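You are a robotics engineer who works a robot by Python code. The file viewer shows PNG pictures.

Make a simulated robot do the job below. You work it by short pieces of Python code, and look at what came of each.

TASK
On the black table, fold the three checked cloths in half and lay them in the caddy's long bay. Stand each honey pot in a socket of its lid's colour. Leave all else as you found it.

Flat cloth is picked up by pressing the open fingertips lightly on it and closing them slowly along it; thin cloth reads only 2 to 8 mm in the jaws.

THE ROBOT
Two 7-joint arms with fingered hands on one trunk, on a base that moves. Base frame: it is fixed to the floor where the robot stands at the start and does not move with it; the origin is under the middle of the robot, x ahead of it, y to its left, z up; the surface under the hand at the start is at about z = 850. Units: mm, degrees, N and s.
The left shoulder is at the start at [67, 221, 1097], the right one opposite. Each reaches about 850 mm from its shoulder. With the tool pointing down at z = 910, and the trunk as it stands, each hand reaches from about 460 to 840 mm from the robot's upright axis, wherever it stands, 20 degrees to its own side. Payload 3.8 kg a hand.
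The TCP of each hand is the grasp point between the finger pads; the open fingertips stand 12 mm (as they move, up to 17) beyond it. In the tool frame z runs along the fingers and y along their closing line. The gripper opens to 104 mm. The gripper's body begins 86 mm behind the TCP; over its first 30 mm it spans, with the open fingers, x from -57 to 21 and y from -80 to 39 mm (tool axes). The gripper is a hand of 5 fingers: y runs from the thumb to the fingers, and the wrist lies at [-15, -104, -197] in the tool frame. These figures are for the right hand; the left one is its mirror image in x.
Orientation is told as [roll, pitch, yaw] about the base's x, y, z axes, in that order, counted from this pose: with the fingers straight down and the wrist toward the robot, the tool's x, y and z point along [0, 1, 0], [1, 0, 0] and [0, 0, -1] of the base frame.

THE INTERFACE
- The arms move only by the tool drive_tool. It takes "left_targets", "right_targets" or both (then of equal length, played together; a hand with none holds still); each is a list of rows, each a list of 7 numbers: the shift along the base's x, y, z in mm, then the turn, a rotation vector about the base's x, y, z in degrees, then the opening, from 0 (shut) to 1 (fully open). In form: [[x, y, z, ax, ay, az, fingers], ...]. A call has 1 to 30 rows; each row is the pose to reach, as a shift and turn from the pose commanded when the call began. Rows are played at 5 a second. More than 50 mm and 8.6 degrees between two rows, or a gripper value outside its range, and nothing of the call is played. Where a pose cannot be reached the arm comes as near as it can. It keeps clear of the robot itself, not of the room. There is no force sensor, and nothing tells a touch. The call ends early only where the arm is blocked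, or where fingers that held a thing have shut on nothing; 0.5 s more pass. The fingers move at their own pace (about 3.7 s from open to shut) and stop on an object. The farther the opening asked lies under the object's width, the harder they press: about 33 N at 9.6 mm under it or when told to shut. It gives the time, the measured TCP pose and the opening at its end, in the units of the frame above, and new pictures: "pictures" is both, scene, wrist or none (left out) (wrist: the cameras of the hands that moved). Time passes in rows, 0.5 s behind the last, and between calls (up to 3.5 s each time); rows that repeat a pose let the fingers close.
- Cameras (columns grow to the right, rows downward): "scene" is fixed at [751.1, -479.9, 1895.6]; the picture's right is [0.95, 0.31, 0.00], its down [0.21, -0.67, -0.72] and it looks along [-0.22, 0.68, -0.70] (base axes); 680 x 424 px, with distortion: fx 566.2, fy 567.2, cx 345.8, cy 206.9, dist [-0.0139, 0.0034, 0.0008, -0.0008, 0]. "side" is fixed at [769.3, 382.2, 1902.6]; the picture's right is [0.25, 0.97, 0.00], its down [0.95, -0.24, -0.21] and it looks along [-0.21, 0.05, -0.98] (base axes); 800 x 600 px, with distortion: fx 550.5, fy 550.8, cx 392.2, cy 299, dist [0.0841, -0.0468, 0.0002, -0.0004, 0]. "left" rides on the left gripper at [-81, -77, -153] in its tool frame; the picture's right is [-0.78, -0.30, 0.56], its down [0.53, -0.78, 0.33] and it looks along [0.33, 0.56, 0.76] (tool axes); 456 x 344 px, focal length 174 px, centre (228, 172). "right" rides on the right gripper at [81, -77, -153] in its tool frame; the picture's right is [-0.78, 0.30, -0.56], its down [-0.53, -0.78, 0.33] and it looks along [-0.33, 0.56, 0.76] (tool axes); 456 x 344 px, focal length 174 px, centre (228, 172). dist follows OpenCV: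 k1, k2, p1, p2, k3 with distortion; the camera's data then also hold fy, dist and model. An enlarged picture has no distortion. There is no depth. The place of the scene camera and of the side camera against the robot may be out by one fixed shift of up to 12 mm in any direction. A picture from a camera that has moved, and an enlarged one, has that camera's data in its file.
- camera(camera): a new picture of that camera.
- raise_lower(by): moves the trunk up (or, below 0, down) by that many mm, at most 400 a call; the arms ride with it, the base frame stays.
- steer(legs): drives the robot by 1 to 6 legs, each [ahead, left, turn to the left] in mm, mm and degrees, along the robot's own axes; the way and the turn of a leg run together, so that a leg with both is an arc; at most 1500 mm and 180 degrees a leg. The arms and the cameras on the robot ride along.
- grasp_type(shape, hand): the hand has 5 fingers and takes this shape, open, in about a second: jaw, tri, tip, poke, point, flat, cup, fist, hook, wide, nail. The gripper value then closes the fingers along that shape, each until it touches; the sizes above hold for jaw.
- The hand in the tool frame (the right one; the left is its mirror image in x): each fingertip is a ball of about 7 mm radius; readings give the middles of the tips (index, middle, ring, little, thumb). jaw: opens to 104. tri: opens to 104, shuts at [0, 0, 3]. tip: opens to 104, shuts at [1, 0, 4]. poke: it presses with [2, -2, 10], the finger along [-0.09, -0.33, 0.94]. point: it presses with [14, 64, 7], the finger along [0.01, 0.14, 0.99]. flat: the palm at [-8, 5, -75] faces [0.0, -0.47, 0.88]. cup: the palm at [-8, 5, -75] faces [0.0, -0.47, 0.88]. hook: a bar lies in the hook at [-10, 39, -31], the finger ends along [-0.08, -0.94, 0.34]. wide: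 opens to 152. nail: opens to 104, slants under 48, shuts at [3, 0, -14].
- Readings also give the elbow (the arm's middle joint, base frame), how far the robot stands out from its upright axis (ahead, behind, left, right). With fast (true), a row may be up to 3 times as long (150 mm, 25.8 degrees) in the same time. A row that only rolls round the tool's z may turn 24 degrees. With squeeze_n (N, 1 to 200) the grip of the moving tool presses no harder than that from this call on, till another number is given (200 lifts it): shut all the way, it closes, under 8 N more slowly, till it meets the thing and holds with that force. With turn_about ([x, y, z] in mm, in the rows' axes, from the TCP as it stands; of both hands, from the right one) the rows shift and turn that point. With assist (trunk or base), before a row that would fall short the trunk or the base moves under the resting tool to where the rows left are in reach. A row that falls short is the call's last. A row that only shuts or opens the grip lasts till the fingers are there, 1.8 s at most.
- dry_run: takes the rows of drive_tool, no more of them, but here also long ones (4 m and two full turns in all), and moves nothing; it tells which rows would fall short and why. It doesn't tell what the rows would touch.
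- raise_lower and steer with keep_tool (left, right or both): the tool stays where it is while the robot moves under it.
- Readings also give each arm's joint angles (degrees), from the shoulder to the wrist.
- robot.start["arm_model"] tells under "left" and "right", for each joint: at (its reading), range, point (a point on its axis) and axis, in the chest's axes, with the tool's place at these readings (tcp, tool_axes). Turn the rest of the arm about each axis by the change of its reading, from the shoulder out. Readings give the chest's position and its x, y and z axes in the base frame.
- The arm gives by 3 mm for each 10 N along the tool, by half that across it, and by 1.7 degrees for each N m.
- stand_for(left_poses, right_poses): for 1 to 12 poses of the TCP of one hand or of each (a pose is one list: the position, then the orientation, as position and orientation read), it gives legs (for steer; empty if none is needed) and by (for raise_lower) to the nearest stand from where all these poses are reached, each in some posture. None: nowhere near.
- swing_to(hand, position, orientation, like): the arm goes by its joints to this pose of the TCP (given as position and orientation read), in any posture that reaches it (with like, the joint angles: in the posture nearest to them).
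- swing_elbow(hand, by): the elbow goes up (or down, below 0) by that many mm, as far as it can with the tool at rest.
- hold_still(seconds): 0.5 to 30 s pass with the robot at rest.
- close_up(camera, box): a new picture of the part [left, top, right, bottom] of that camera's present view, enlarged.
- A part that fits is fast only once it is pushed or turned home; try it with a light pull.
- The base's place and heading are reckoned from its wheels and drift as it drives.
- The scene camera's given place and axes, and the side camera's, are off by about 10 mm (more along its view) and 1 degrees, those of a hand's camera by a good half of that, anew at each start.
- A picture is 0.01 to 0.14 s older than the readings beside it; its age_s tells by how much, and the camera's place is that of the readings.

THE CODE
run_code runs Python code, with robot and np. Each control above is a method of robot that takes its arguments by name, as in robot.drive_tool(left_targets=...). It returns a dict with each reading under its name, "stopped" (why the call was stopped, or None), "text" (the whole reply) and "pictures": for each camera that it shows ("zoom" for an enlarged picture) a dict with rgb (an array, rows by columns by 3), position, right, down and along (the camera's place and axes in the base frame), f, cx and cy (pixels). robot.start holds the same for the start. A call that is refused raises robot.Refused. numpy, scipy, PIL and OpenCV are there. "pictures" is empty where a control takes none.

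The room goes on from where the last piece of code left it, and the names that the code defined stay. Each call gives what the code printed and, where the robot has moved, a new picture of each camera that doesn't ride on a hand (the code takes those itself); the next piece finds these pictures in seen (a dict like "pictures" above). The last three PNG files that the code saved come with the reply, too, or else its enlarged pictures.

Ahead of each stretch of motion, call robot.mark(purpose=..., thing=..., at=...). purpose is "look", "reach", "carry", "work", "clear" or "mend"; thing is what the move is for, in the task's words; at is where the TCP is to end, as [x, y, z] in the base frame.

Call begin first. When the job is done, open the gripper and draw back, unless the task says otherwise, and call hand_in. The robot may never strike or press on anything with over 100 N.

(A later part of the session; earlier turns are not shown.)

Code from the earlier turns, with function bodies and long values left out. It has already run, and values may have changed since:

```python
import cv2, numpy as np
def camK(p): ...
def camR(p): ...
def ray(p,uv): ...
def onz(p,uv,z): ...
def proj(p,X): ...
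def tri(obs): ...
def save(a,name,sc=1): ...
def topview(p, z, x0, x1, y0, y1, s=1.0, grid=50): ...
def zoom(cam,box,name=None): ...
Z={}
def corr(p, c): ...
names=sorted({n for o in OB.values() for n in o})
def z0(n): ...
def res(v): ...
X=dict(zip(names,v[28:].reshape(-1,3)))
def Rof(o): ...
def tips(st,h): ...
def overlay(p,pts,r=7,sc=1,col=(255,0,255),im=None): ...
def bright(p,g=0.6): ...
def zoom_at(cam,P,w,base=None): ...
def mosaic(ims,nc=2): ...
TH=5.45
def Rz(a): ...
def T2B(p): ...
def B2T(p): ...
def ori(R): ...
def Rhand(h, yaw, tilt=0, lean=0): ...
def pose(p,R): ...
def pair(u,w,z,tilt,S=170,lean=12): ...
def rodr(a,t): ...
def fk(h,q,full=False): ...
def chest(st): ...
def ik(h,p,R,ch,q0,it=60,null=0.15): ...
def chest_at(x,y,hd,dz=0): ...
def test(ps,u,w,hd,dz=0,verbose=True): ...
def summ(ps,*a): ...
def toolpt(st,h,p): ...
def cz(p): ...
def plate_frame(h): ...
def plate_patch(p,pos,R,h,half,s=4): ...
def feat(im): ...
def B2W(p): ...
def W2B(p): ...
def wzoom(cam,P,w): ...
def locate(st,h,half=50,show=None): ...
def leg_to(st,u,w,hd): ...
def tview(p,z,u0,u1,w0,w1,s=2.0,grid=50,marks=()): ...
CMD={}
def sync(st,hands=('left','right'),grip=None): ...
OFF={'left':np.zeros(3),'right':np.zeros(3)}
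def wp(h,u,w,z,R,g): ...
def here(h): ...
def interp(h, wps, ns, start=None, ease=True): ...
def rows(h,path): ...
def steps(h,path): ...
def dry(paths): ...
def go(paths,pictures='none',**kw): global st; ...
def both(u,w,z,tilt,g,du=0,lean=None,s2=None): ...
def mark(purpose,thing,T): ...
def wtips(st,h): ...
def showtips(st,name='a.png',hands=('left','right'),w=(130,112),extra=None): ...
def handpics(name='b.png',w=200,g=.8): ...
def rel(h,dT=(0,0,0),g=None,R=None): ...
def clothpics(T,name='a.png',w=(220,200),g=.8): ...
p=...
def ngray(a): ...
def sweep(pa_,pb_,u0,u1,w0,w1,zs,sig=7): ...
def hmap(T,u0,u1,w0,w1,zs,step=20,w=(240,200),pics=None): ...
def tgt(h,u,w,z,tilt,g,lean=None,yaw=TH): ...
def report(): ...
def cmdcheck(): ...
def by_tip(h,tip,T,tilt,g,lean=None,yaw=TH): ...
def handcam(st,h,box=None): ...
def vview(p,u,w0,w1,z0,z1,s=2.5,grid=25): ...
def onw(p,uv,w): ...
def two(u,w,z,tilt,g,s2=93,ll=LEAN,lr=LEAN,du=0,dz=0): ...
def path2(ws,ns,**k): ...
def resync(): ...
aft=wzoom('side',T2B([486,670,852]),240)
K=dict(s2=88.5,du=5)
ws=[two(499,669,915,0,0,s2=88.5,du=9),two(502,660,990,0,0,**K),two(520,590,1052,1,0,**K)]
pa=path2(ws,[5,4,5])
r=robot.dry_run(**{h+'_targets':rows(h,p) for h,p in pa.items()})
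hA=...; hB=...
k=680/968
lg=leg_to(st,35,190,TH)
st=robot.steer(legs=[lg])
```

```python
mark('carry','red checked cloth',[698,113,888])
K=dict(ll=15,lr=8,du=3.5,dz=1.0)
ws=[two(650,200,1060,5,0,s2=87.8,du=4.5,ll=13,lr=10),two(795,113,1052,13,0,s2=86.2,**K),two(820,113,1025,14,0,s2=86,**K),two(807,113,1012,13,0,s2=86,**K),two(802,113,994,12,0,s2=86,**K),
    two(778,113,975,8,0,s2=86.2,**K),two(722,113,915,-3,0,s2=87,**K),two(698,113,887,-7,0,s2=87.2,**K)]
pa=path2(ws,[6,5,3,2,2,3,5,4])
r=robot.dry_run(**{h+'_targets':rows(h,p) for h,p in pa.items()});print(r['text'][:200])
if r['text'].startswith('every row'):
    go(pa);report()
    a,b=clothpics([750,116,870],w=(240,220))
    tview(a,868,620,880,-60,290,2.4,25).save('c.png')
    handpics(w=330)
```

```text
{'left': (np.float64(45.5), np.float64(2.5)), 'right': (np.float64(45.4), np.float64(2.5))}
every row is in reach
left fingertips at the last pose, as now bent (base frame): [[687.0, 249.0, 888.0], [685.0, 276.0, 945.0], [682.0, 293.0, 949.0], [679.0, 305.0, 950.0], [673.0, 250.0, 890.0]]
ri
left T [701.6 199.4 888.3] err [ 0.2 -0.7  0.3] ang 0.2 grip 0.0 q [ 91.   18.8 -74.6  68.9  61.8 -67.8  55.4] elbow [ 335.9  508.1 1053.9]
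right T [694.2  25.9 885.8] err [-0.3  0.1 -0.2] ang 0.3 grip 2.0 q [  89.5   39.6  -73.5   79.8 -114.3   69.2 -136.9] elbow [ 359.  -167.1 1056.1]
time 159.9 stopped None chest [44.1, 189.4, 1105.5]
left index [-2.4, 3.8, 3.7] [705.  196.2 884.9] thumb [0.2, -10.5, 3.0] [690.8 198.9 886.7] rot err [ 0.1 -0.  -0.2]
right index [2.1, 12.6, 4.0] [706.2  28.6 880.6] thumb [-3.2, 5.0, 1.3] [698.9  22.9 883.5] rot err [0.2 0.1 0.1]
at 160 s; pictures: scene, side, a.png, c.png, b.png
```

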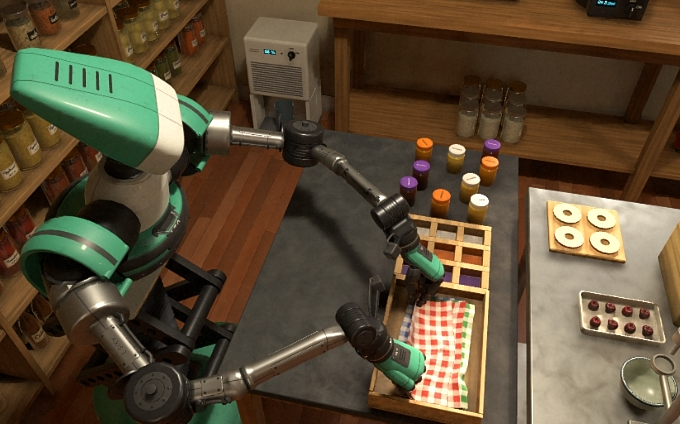

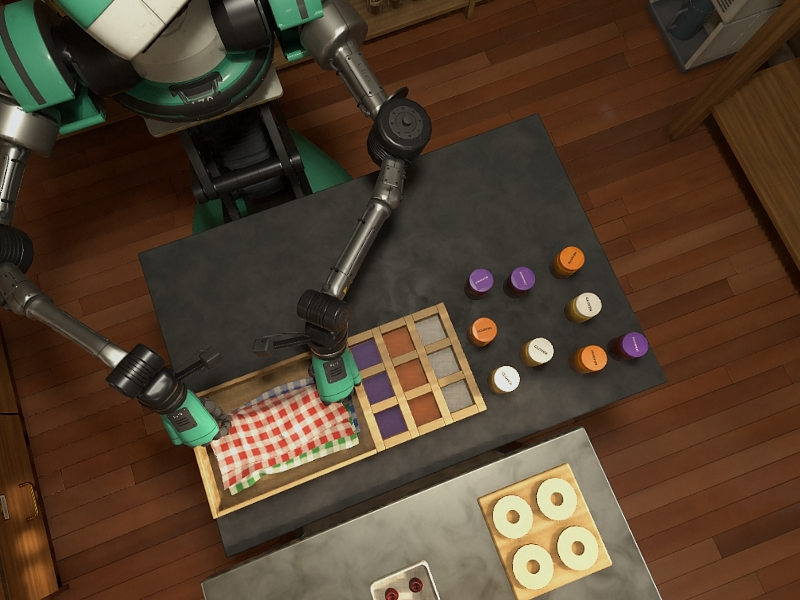

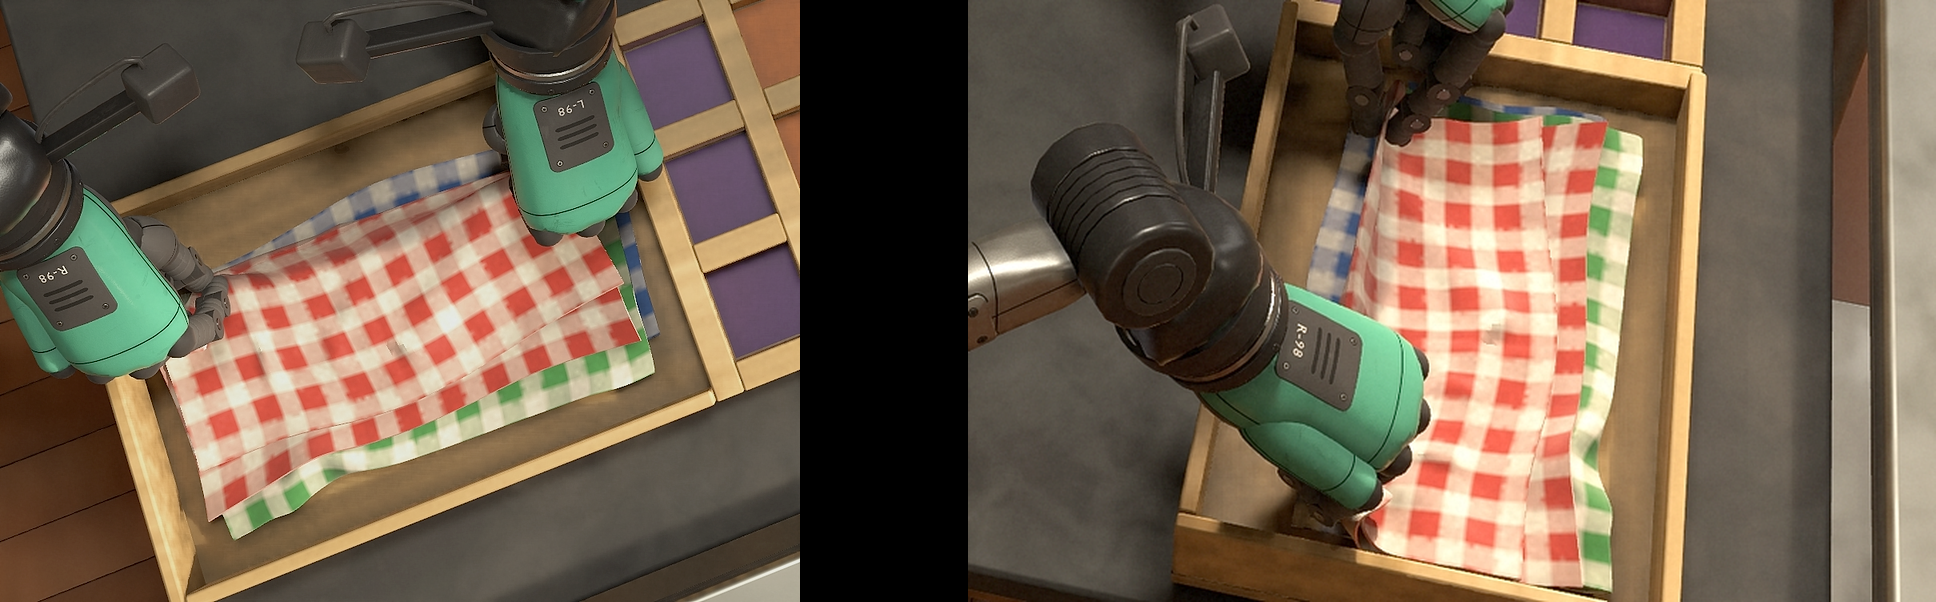

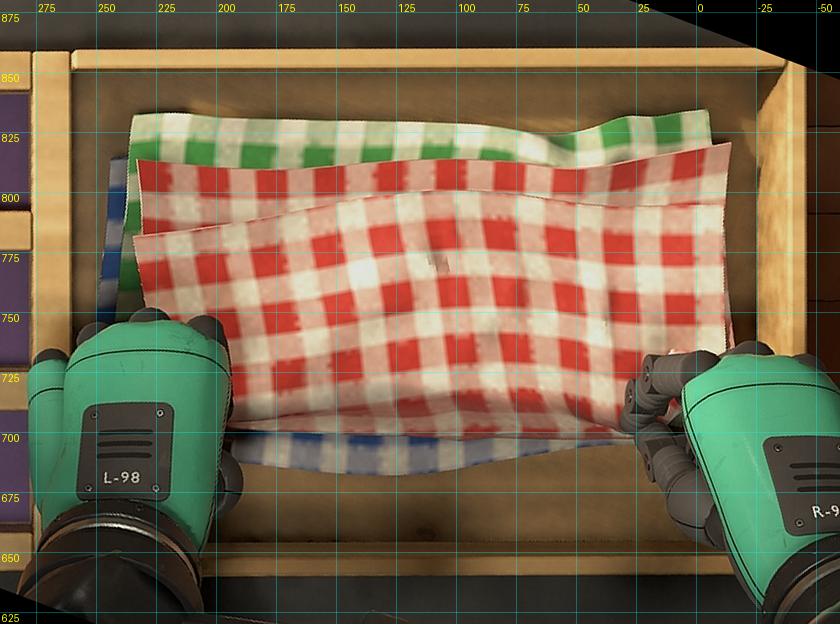

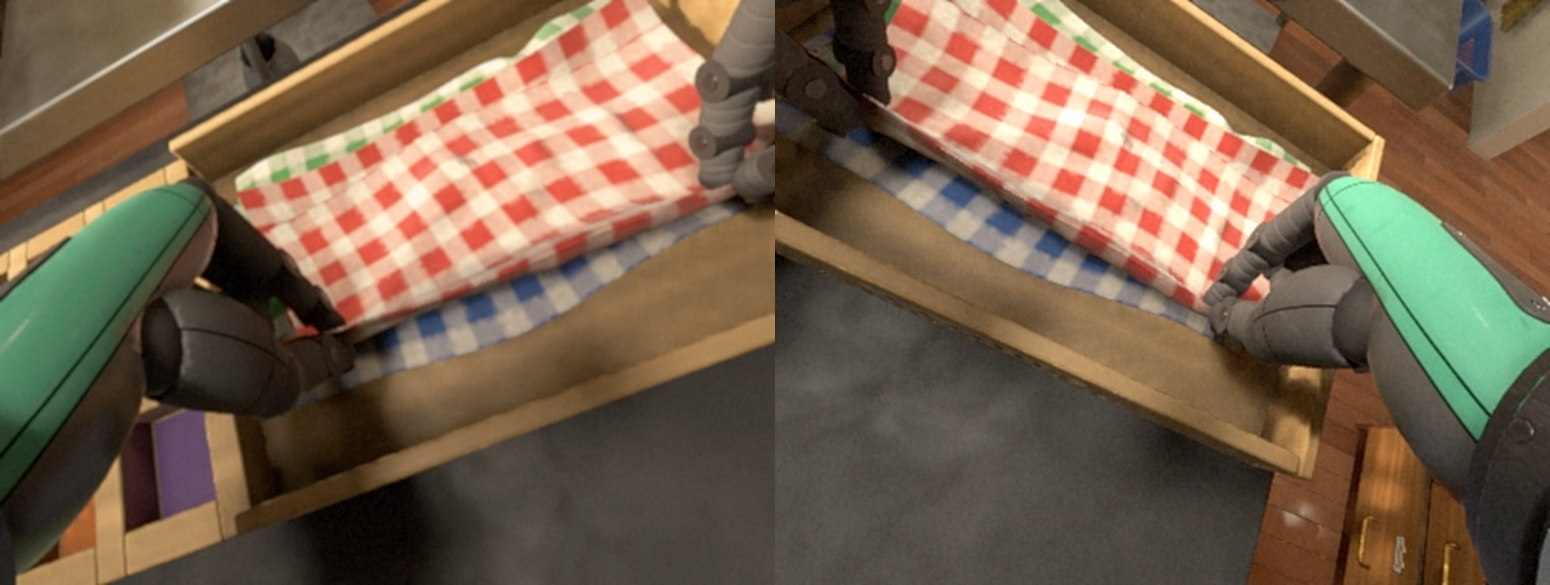

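```python
mark('clear','red checked cloth',[705,113,935])
pa={}
for h,fw in(('left',5),('right',10)):
    c=here(h);ln=15 if h=='left' else 8
    pa[h]=interp(h,[tgt(h,c[0]+fw,c[1],c[2]+1,-7,.24,ln),tgt(h,c[0]+fw,c[1],c[2]+7,-7,.26,ln),tgt(h,c[0]+fw,c[1],c[2]+48,-5,.3,ln)],[4,2,3])
go(pa);report()
a,b=clothpics([750,116,870],w=(240,220))
# sockets, from the first enlarged picture
sk=cz(Z['sock'])
SK={'P':[[(186,204),(273,173),(303,257),(217,289)],[(228,318),(315,290),(347,375),(260,407)],[(272,438),(358,407),(392,497),(305,531)]]}
tview(sk,880.3,630,870,250,490,3.6,10).save('c.png')
POT={n:B2T(X[n]) for n in names if n[0] in 'pow'}
c0,C0=chest(robot.start);c0=c0-np.array([0.2,1.8,0])
def reach(T,yaw,stand,q=[95,40,-80,90,60,-70,60]):
    b=T2B([stand[0],stand[1],0]);ch=chest_at(b[0],b[1],TH+stand[2])
    q,e,m,el=ik('left',T2B(np.array(T)-[0,12,0]),Rhand('left',TH+yaw),ch,q);return q,round(e,1),round(m)
for n,P in POT.items():
    yaw=np.degrees(np.arctan2(P[1]-530,P[0]-184));print(n,round(yaw),reach([P[0],P[1],908],yaw,(45,345,-20)),reach([P[0],P[1],995],yaw,(45,345,-20))[1:])
for u in(817,685):
    for w in(302,436): print(u,w,reach([u,w,913],-25,(45,345,-20)),reach([u,w,995],-25,(45,345,-20))[1:])
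```

```text
left T [706.  200.1 936.4] err [-0.5 -0.1  0.4] ang 0.3 grip 31.6 q [ 94.5  18.5 -72.1  69.2  62.2 -71.2  54.7] elbow [ 339.2  507.1 1072. ]
right T [705.   25.7 933.8] err [ 0.5 -0.1 -0.2] ang 0.1 grip 31.2 q [  93.8   38.4  -71.9   78.1 -113.2   72.2 -138.3] elbow [ 364. -162. 1074.]
time 162.2 stopped None chest [44.1, 189.5, 1105.5]
left index [0.0, 22.6, 4.8] [728.1 198.8 929.8] thumb [-0.3, -23.3, 2.8] [682.5 199.2 935.9] rot err [ 0.2  0.1 -0.2]
right index [0.2, 22.9, 4.4] [727.4  26.5 927.5] thumb [-0.2, -23.0, 3.1] [681.8  25.9 932.8] rot err [0.1 0.1 0. ]
o1 22 (array([ 81.7, 102.8, -71.9, 110.3,  63. , -65.1,  57.8]), np.float64(0.0), 34) (np.float64(0.0), 36)
o2 13 (array([ 90.3,  64.3, -70.4,  59.9,  63. , -63.1,  30.8]), np.float64(0.0), 52) (np.float64(0.0), 42)
o3 -1 (array([ 88.2,  73.5, -73.3, 102. ,  59.3, -69.7,  50.6]), np.float64(0.0), 42) (np.float64(0.0), 35)
p1 2 (array([ 84.5,  89.6, -71.5, 122.8,  59.1, -71.2,  60.5]), np.float64(0.0), 21) (np.float64(0.0), 24)
p2 11 (array([ 83.3,  94.3, -71.1, 115.9,  60.6, -68.7,  58.6]), np.float64(0.0), 28) (np.float64(0.0), 31)
p3 19 (array([ 91.1,  64. , -69.1,  47.7,  64.2, -61.2,  24.7]), np.float64(0.0), 46) (np.float64(0.0), 41)
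w1 18 (array([ 85.1,  85.5, -71.2,  88.4,  63. , -65.1,  45.9]), np.float64(0.0), 50) (np.float64(0.0), 38)
w2 6 (array([ 88.8,  69.5, -72.1,  81.3,  61.2, -66.3,  41.3]), np.float64(0.0), 49) (np.float64(0.0), 39)
w3 -1 (array([ 90.9,  57.9, -72.6,  73.5,  60.8, -65.9,  37.1]), np.float64(0.0), 49) (np.float64(0.0), 40)
817 302 (array([ 94.2,  30.2, -72.4,  56. ,  64.2, -63. ,  21.1]), np.float64(0.0), 52) (np.float64(0.0), 45)
817 436 (array([ 91. ,  49.7, -70.1,  67.7,  71.7, -62. ,  12.4]), np.float64(0.0), 53) (np.float64(0.0), 45)
685 302 (array([ 93.1,  48.2, -77.3,  98.1,  59.1, -70.7,  46.9]), np.float64(0.0), 44) (np.float64(0.0), 38)
685 436 (array([ 88. ,  70.3, -72.2, 107.1,  67.1, -64.7,  34.5]), np.float64(0.0), 37) (np.float64(0.0), 40)
at 162 s; pictures: scene, side, a.png, c.png
```

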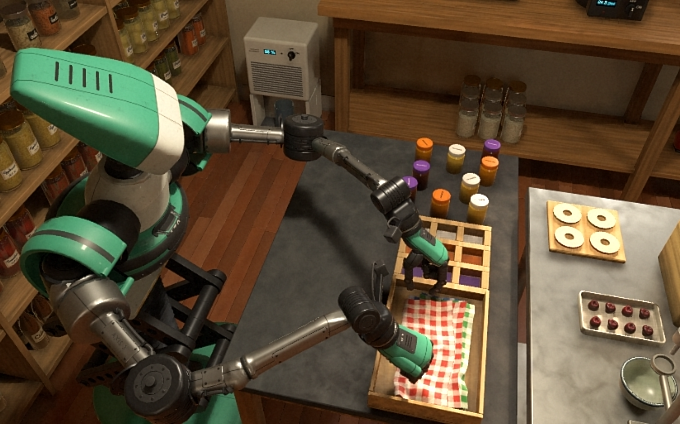

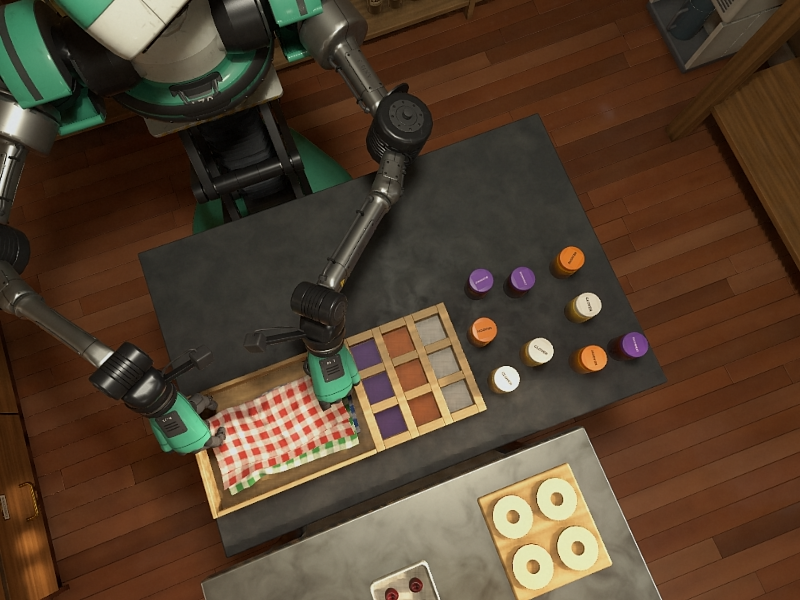

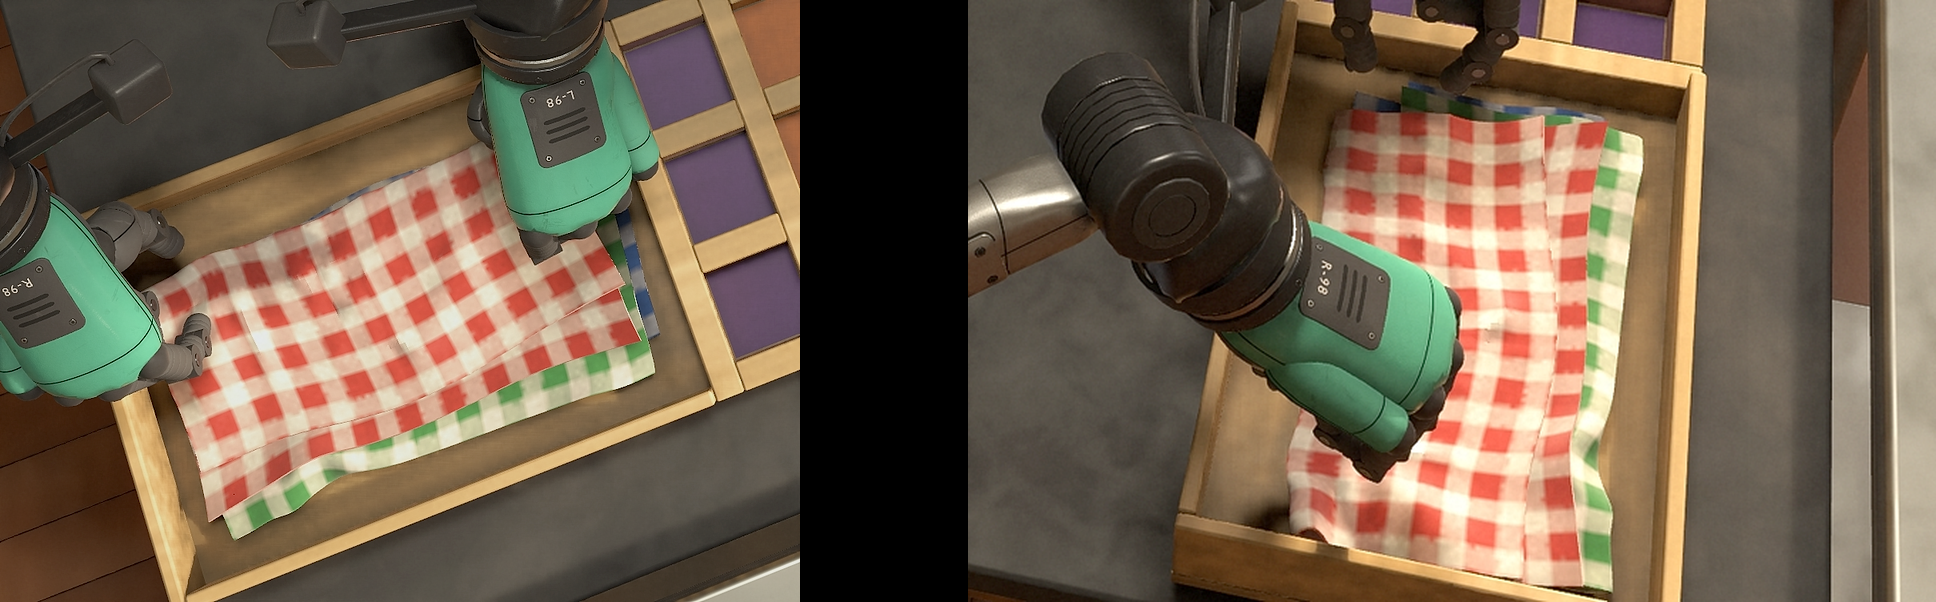

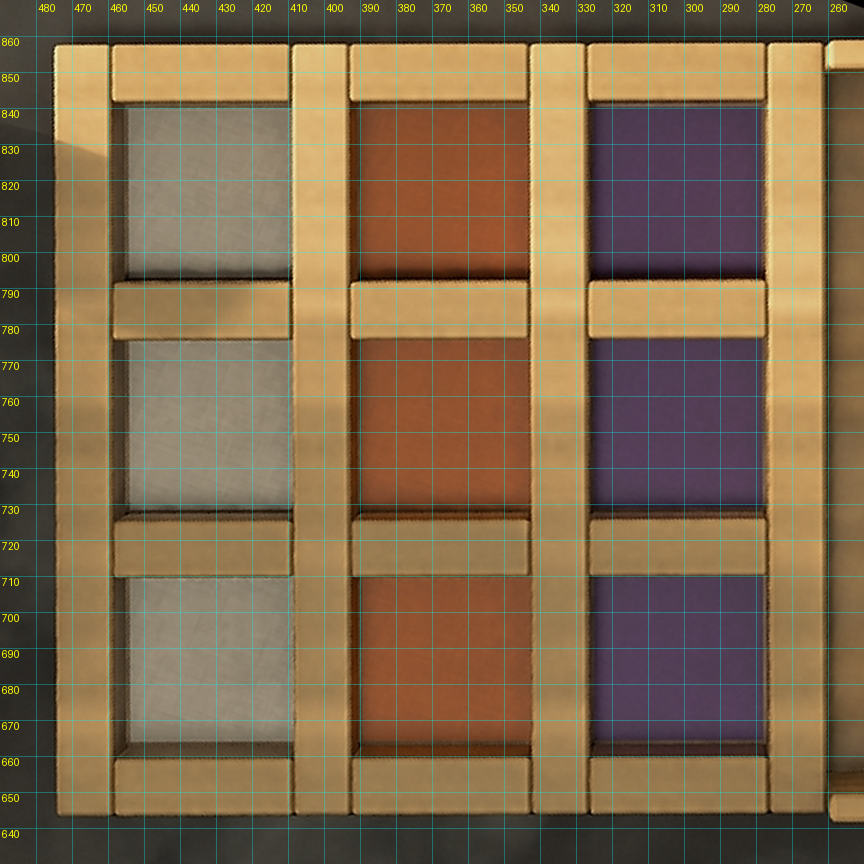

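```python
mark('clear','red checked cloth',[485,-75,1010])
pa={'right':interp('right',[tgt('right',660,10,985,0,.55,6),tgt('right',485,-75,1010,0,1.,0)],[3,7]),
    'left':interp('left',[tgt('left',690,230,985,0,.5,8),tgt('left',660,330,1000,0,.8,0,TH+10)],[4,6])}
print({h:steps(h,pa[h]) for h in pa})
r=robot.dry_run(**{h+'_targets':rows(h,p) for h,p in pa.items()});print(r['text'][:100])
if r['text'].startswith('every row'):
    go(pa)
    mark('reach','honey pot with purple lid',[843,759,908])
    lg=leg_to(st,42,345,TH-20);print(lg)
    st=robot.steer(legs=[lg]);print(st['stopped'],st['robot x, y, heading'])
    st=robot.grasp_type(shape='tri',hand='left');sync(st);CMD['left']=(CMD['left'][0],CMD['left'][1],1.)
    print(st['text']);print([here(h) for h in CMD])
    sh=[]
    for h in('left','right'): print(h,locate(st,h,show=sh))
    mosaic(sh,4).save('b.png')
    showtips(st)
    a=wzoom('side',T2B([750,116,860]),230);tview(a,868,620,880,-60,290,2.4,25).save('c.png')
```

```text
{'right': (np.float64(37.5), np.float64(2.5)), 'left': (np.float64(23.8), np.float64(2.9))}
every row is in reach
left fingertips at the last pose, as now bent (base frame): [[651.0, 383.0, 99
right T [ 484.9  -75.7 1010.1] err [-0.  -0.7  0.1] ang 0.2 grip 101.0 q [  95.8   82.4  -62.   132.4 -103.7   83.1 -130.2] elbow [ 198.  -304.9 1105. ]
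left T [ 660.2  330.2 1000.4] err [0.2 0.2 0.4] ang 0.2 grip 82.4 q [102.6  36.1 -74.9  91.2  58.2 -88.4  60.9] elbow [ 298.   586.  1111.1]
time 164.7 stopped None chest [44.1, 189.5, 1105.4]
[-20.588249718341938, 159.77652155171066, -19.65]
None [9.4, 349.1, -13.5]
time: 167.7
left_position: [649.7, 322.1, 1003.2]
left_orientation: [0.0, -0.1, -4.1]
left_grip_width: 102.4
left_shape: tri
left_fingertips: [[-8.8, 58.7, 3.2], [9.0, 51.9, 5.2], [25.0, -6.5, -55.7], [35.9, -8.0, -61.9], [0.0, -58.6, 1.5]]
left_joint angles: [102.6, 36.1, -74.9, 91.2, 58.2, -88.4, 60.8]
left_elbow: [405.9, 629.0, 1110.8]
right_position: [383.5, -18.2, 1009.9]
right_orientation: [0.1, 0.1, -14.1]
right_grip_width: 100.0
right_shape: tip
right_fingertips: [[0.3, 58.0, 2.0], [-9.9, -2.7, -46.3], [-25.6, -6.8, -56.1], [-35.9, -7.9, -62.2], [-0.1, -59.6, 1.0]]
right_joint angles: [95.8, 82.2, -62.0, 132.3, -103.7, 83.2, -130.2]
right_elbow: [15.8, -178.1, 1105.0]
trunk travel left (down, up): [-181.0, 276.0]
robot x, y, heading: [9.4, 349.1, -13.5]
stands out: [700.0, 350.0, 450.0, 580.0]
chest position: [34.8, 339.8, 1105.2]
chest axes: [[0.9517, -0.2344, -0.1984], [0.2392, 0.971, 0.0], [0.1926, -0.0474, 0.9801]]
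[array([ 674.6,  272.8, 1000.2]), array([ 378.7,  -51.3, 1009.9])]
left (array([ 3.2,  6.2, -4.4]), [0.6, 0.6], [0.95, 0.8])
right (array([-5.6, -1. , -3.6]), [0.1, 0.1], [0.98, 0.94])
at 168 s; pictures: scene, side, b.png, a.png, c.png
```

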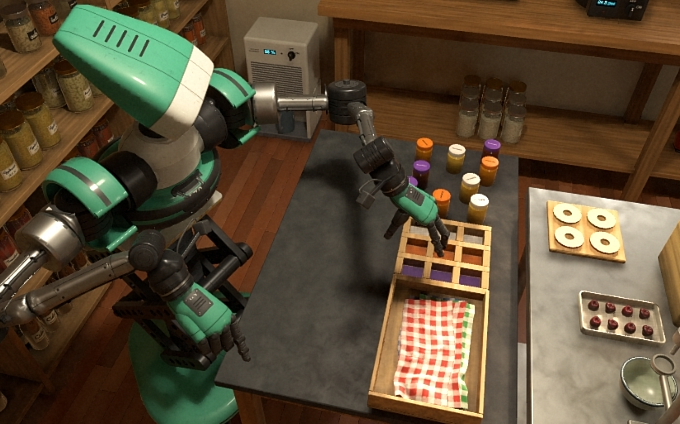

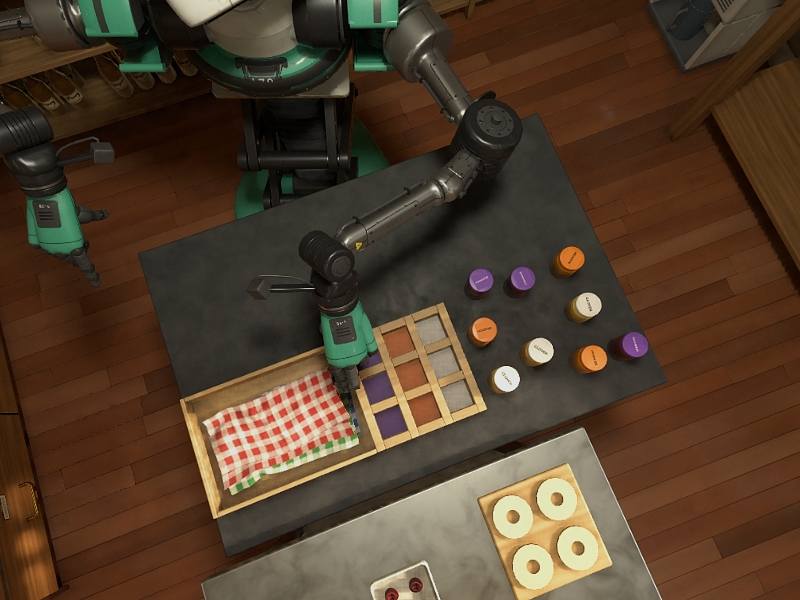

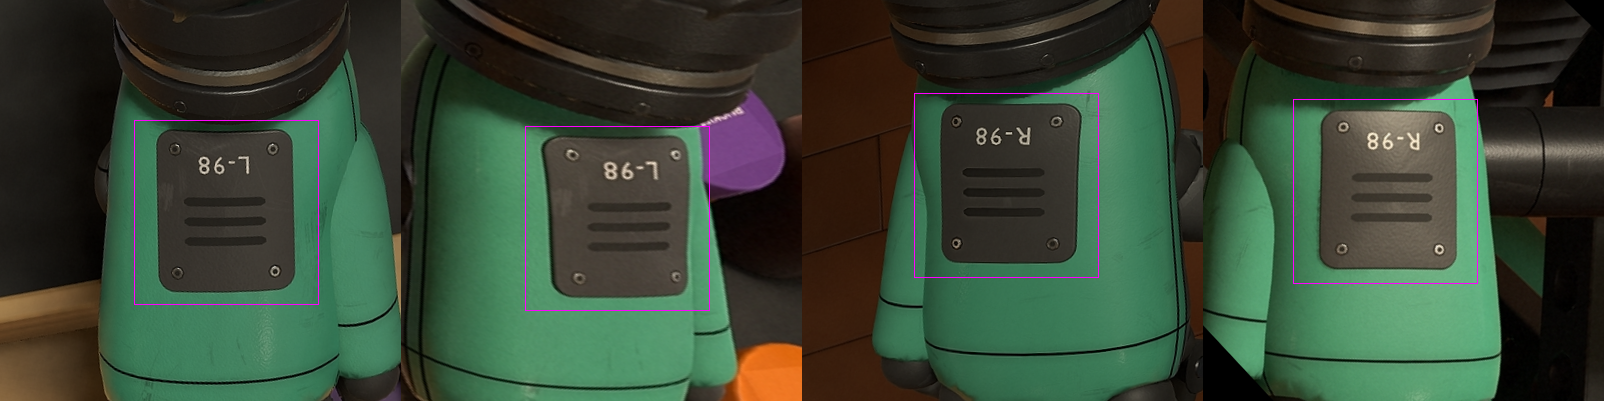

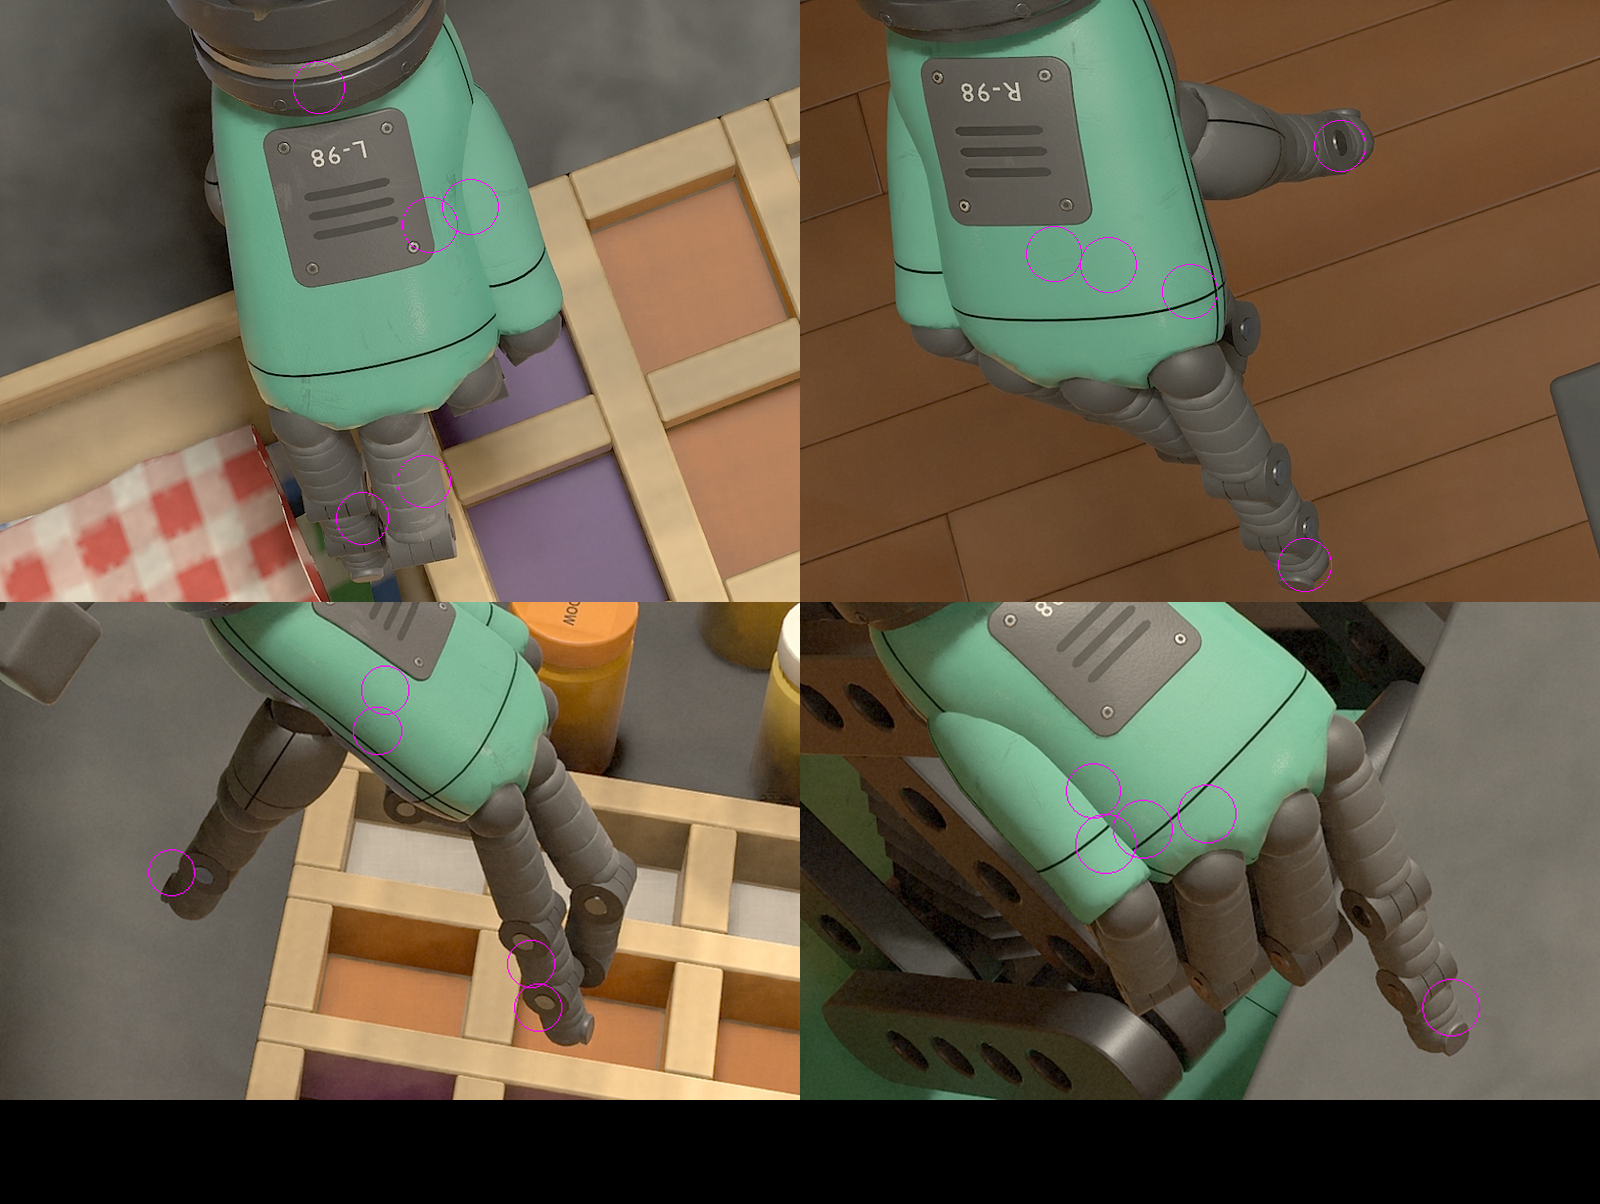

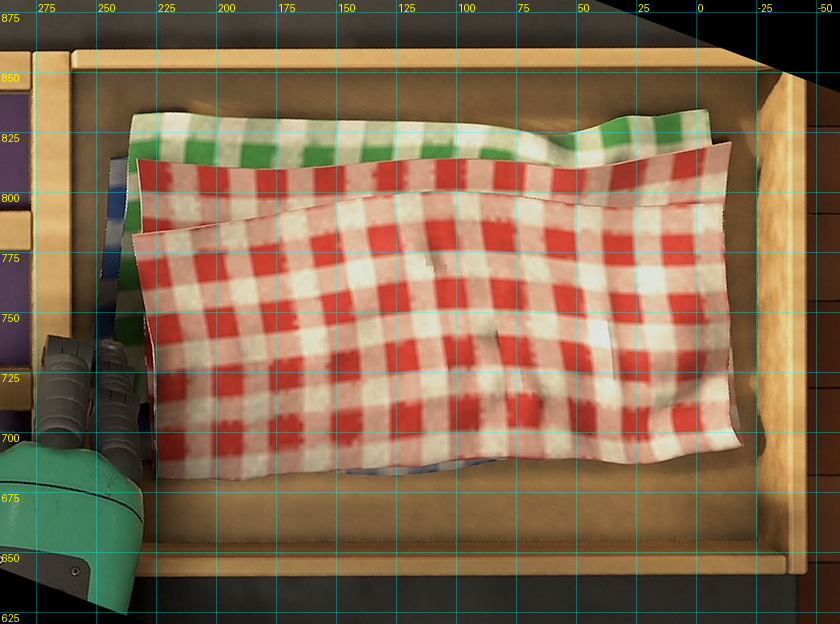

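```python
a,b=clothpics((745,500,900),'a.png',w=(420,400),g=.8)
```

```text
at 168 s; pictures: a.png
```

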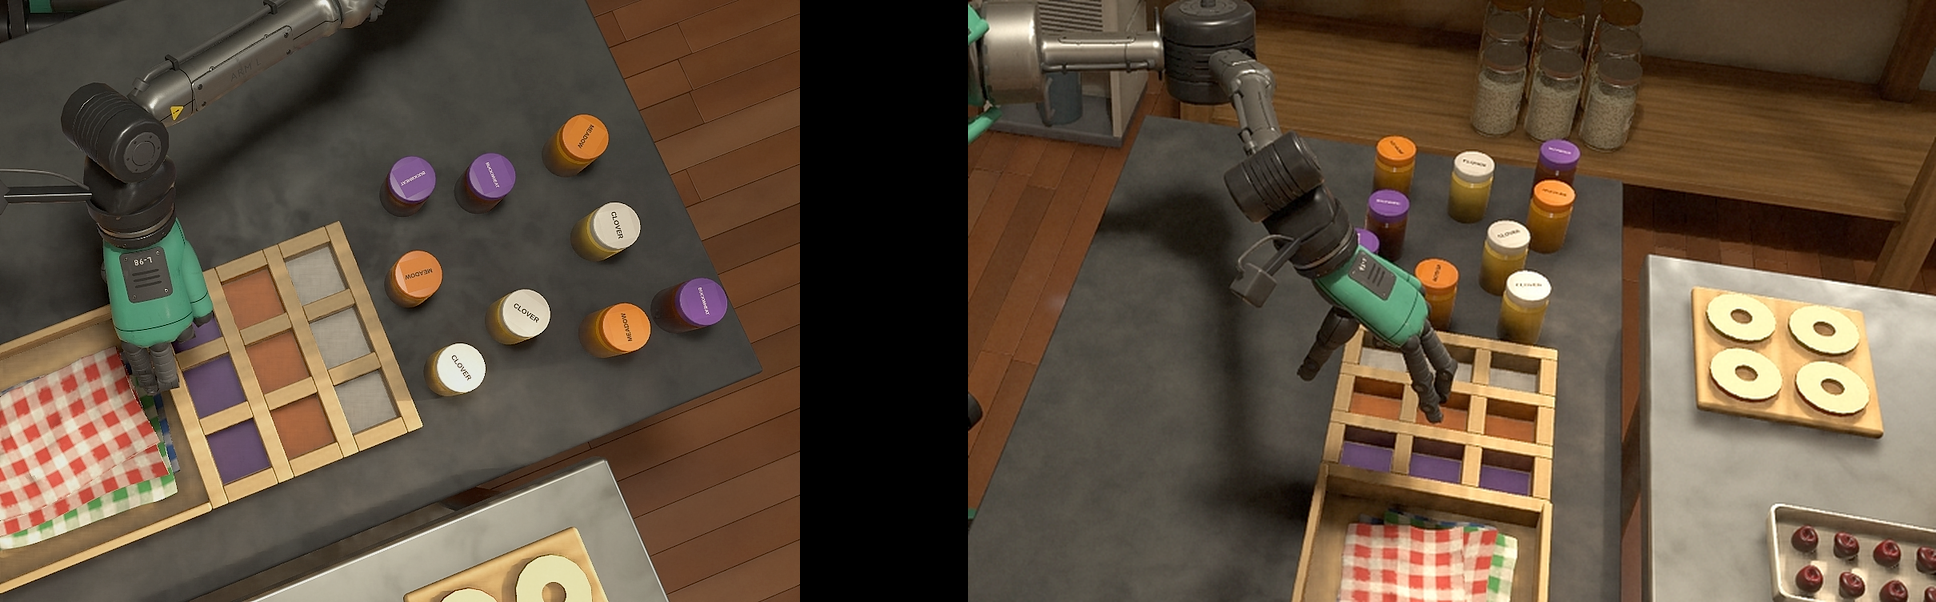

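```python
OFF['left']=np.array([5,7,-4.])
h='left'
print(here(h))
P=POT['p1']
mark('reach','purple honey pot',(P[0],P[1],907))
path=interp(h,[tgt(h,P[0]+4,P[1]-30,985,0,.72,lean=0,yaw=TH+1),tgt(h,P[0],P[1],948,0,.7,lean=0,yaw=TH+2)],[7,3])
print(steps(h,path))
dry({h:path})
go({h:path})
print(st['left_fingertips'])
print(locate(st,h))
showtips(st,'a.png',hands=('left',),w=(110,100))
p=handcam(st,h)
im=overlay(bright(p),[T2B(P)],r=21.8,sc=3)
im=overlay(p,wtips(st,h),sc=3,im=im,col=(0,255,0))
im.save('b.png')
```

```text
[682.6 268.1 999.2]
(np.float64(50.5), np.float64(2.1))
every row is in reach
left fingertips at the last pose, as now bent (base frame): [[637.0, 596.0, 950.0], [629.0, 613.0, 948.0], [567.0, 621.0, 1007.0], [564.0, 632.0, 1014.0], [519.0, 590.0, 950.0]]
Traceback (most recent call last):
  File "code72", line 9, in <module>
    go({h:path})
    ~~^^^^^^^^^^
  File "code17", line 33, in go
    st=robot.drive_tool(**{h+'_targets':rows(h,p) for h,p in paths.items()},pictures=pictures,**kw)
Refused: row 4 steps farther than a row can; nothing moved
at 168 s; pictures: scene, side
```

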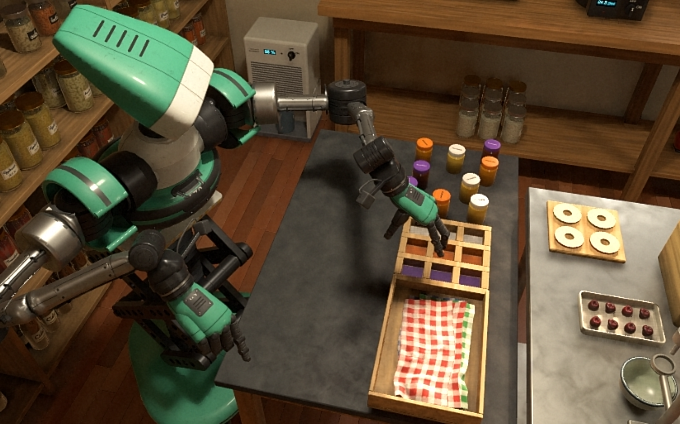

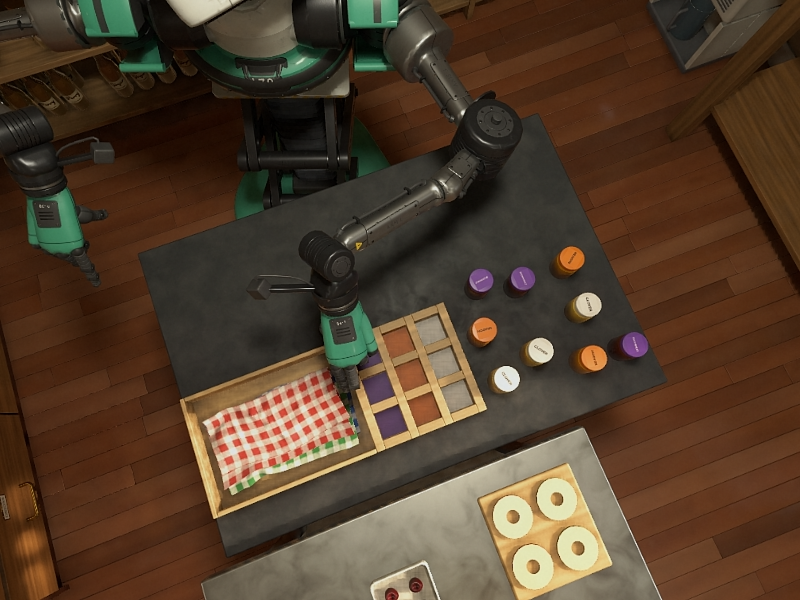

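```python
path=interp(h,[tgt(h,P[0]+4,P[1]-30,985,0,.72,lean=0,yaw=TH+1),tgt(h,P[0],P[1],948,0,.7,lean=0,yaw=TH+2)],[8,3])
print(steps(h,path))
go({h:path})
print(st['left_fingertips'])
print(locate(st,h))
showtips(st,'a.png',hands=('left',),w=(110,100))
p=handcam(st,h)
im=overlay(bright(p),[T2B(P)],r=21.8,sc=3)
im=overlay(p,wtips(st,h),sc=3,im=im,col=(0,255,0))
im.save('b.png')
```

```text
(np.float64(44.2), np.float64(1.9))
left T [637.2 548.9 948.1] err [0.1 0.3 0.1] ang 0.3 grip 71.4 q [ 91.3  88.4 -70.6 121.8  64.4 -76.5  56.2] elbow [ 231.   819.2 1101.1]
time 170.5 stopped None chest [34.7, 339.8, 1105.3]
[[-8.7, 42.9, 4.4], [8.5, 44.0, 3.9], [25.0, -6.5, -55.7], [36.1, -7.6, -60.6], [-1.4, -45.2, 3.5]]
(array([ 0.2,  7.6, -4.5]), [1.1, 1.1], [0.95, 0.56])
at 171 s; pictures: scene, side, a.png, b.png
```

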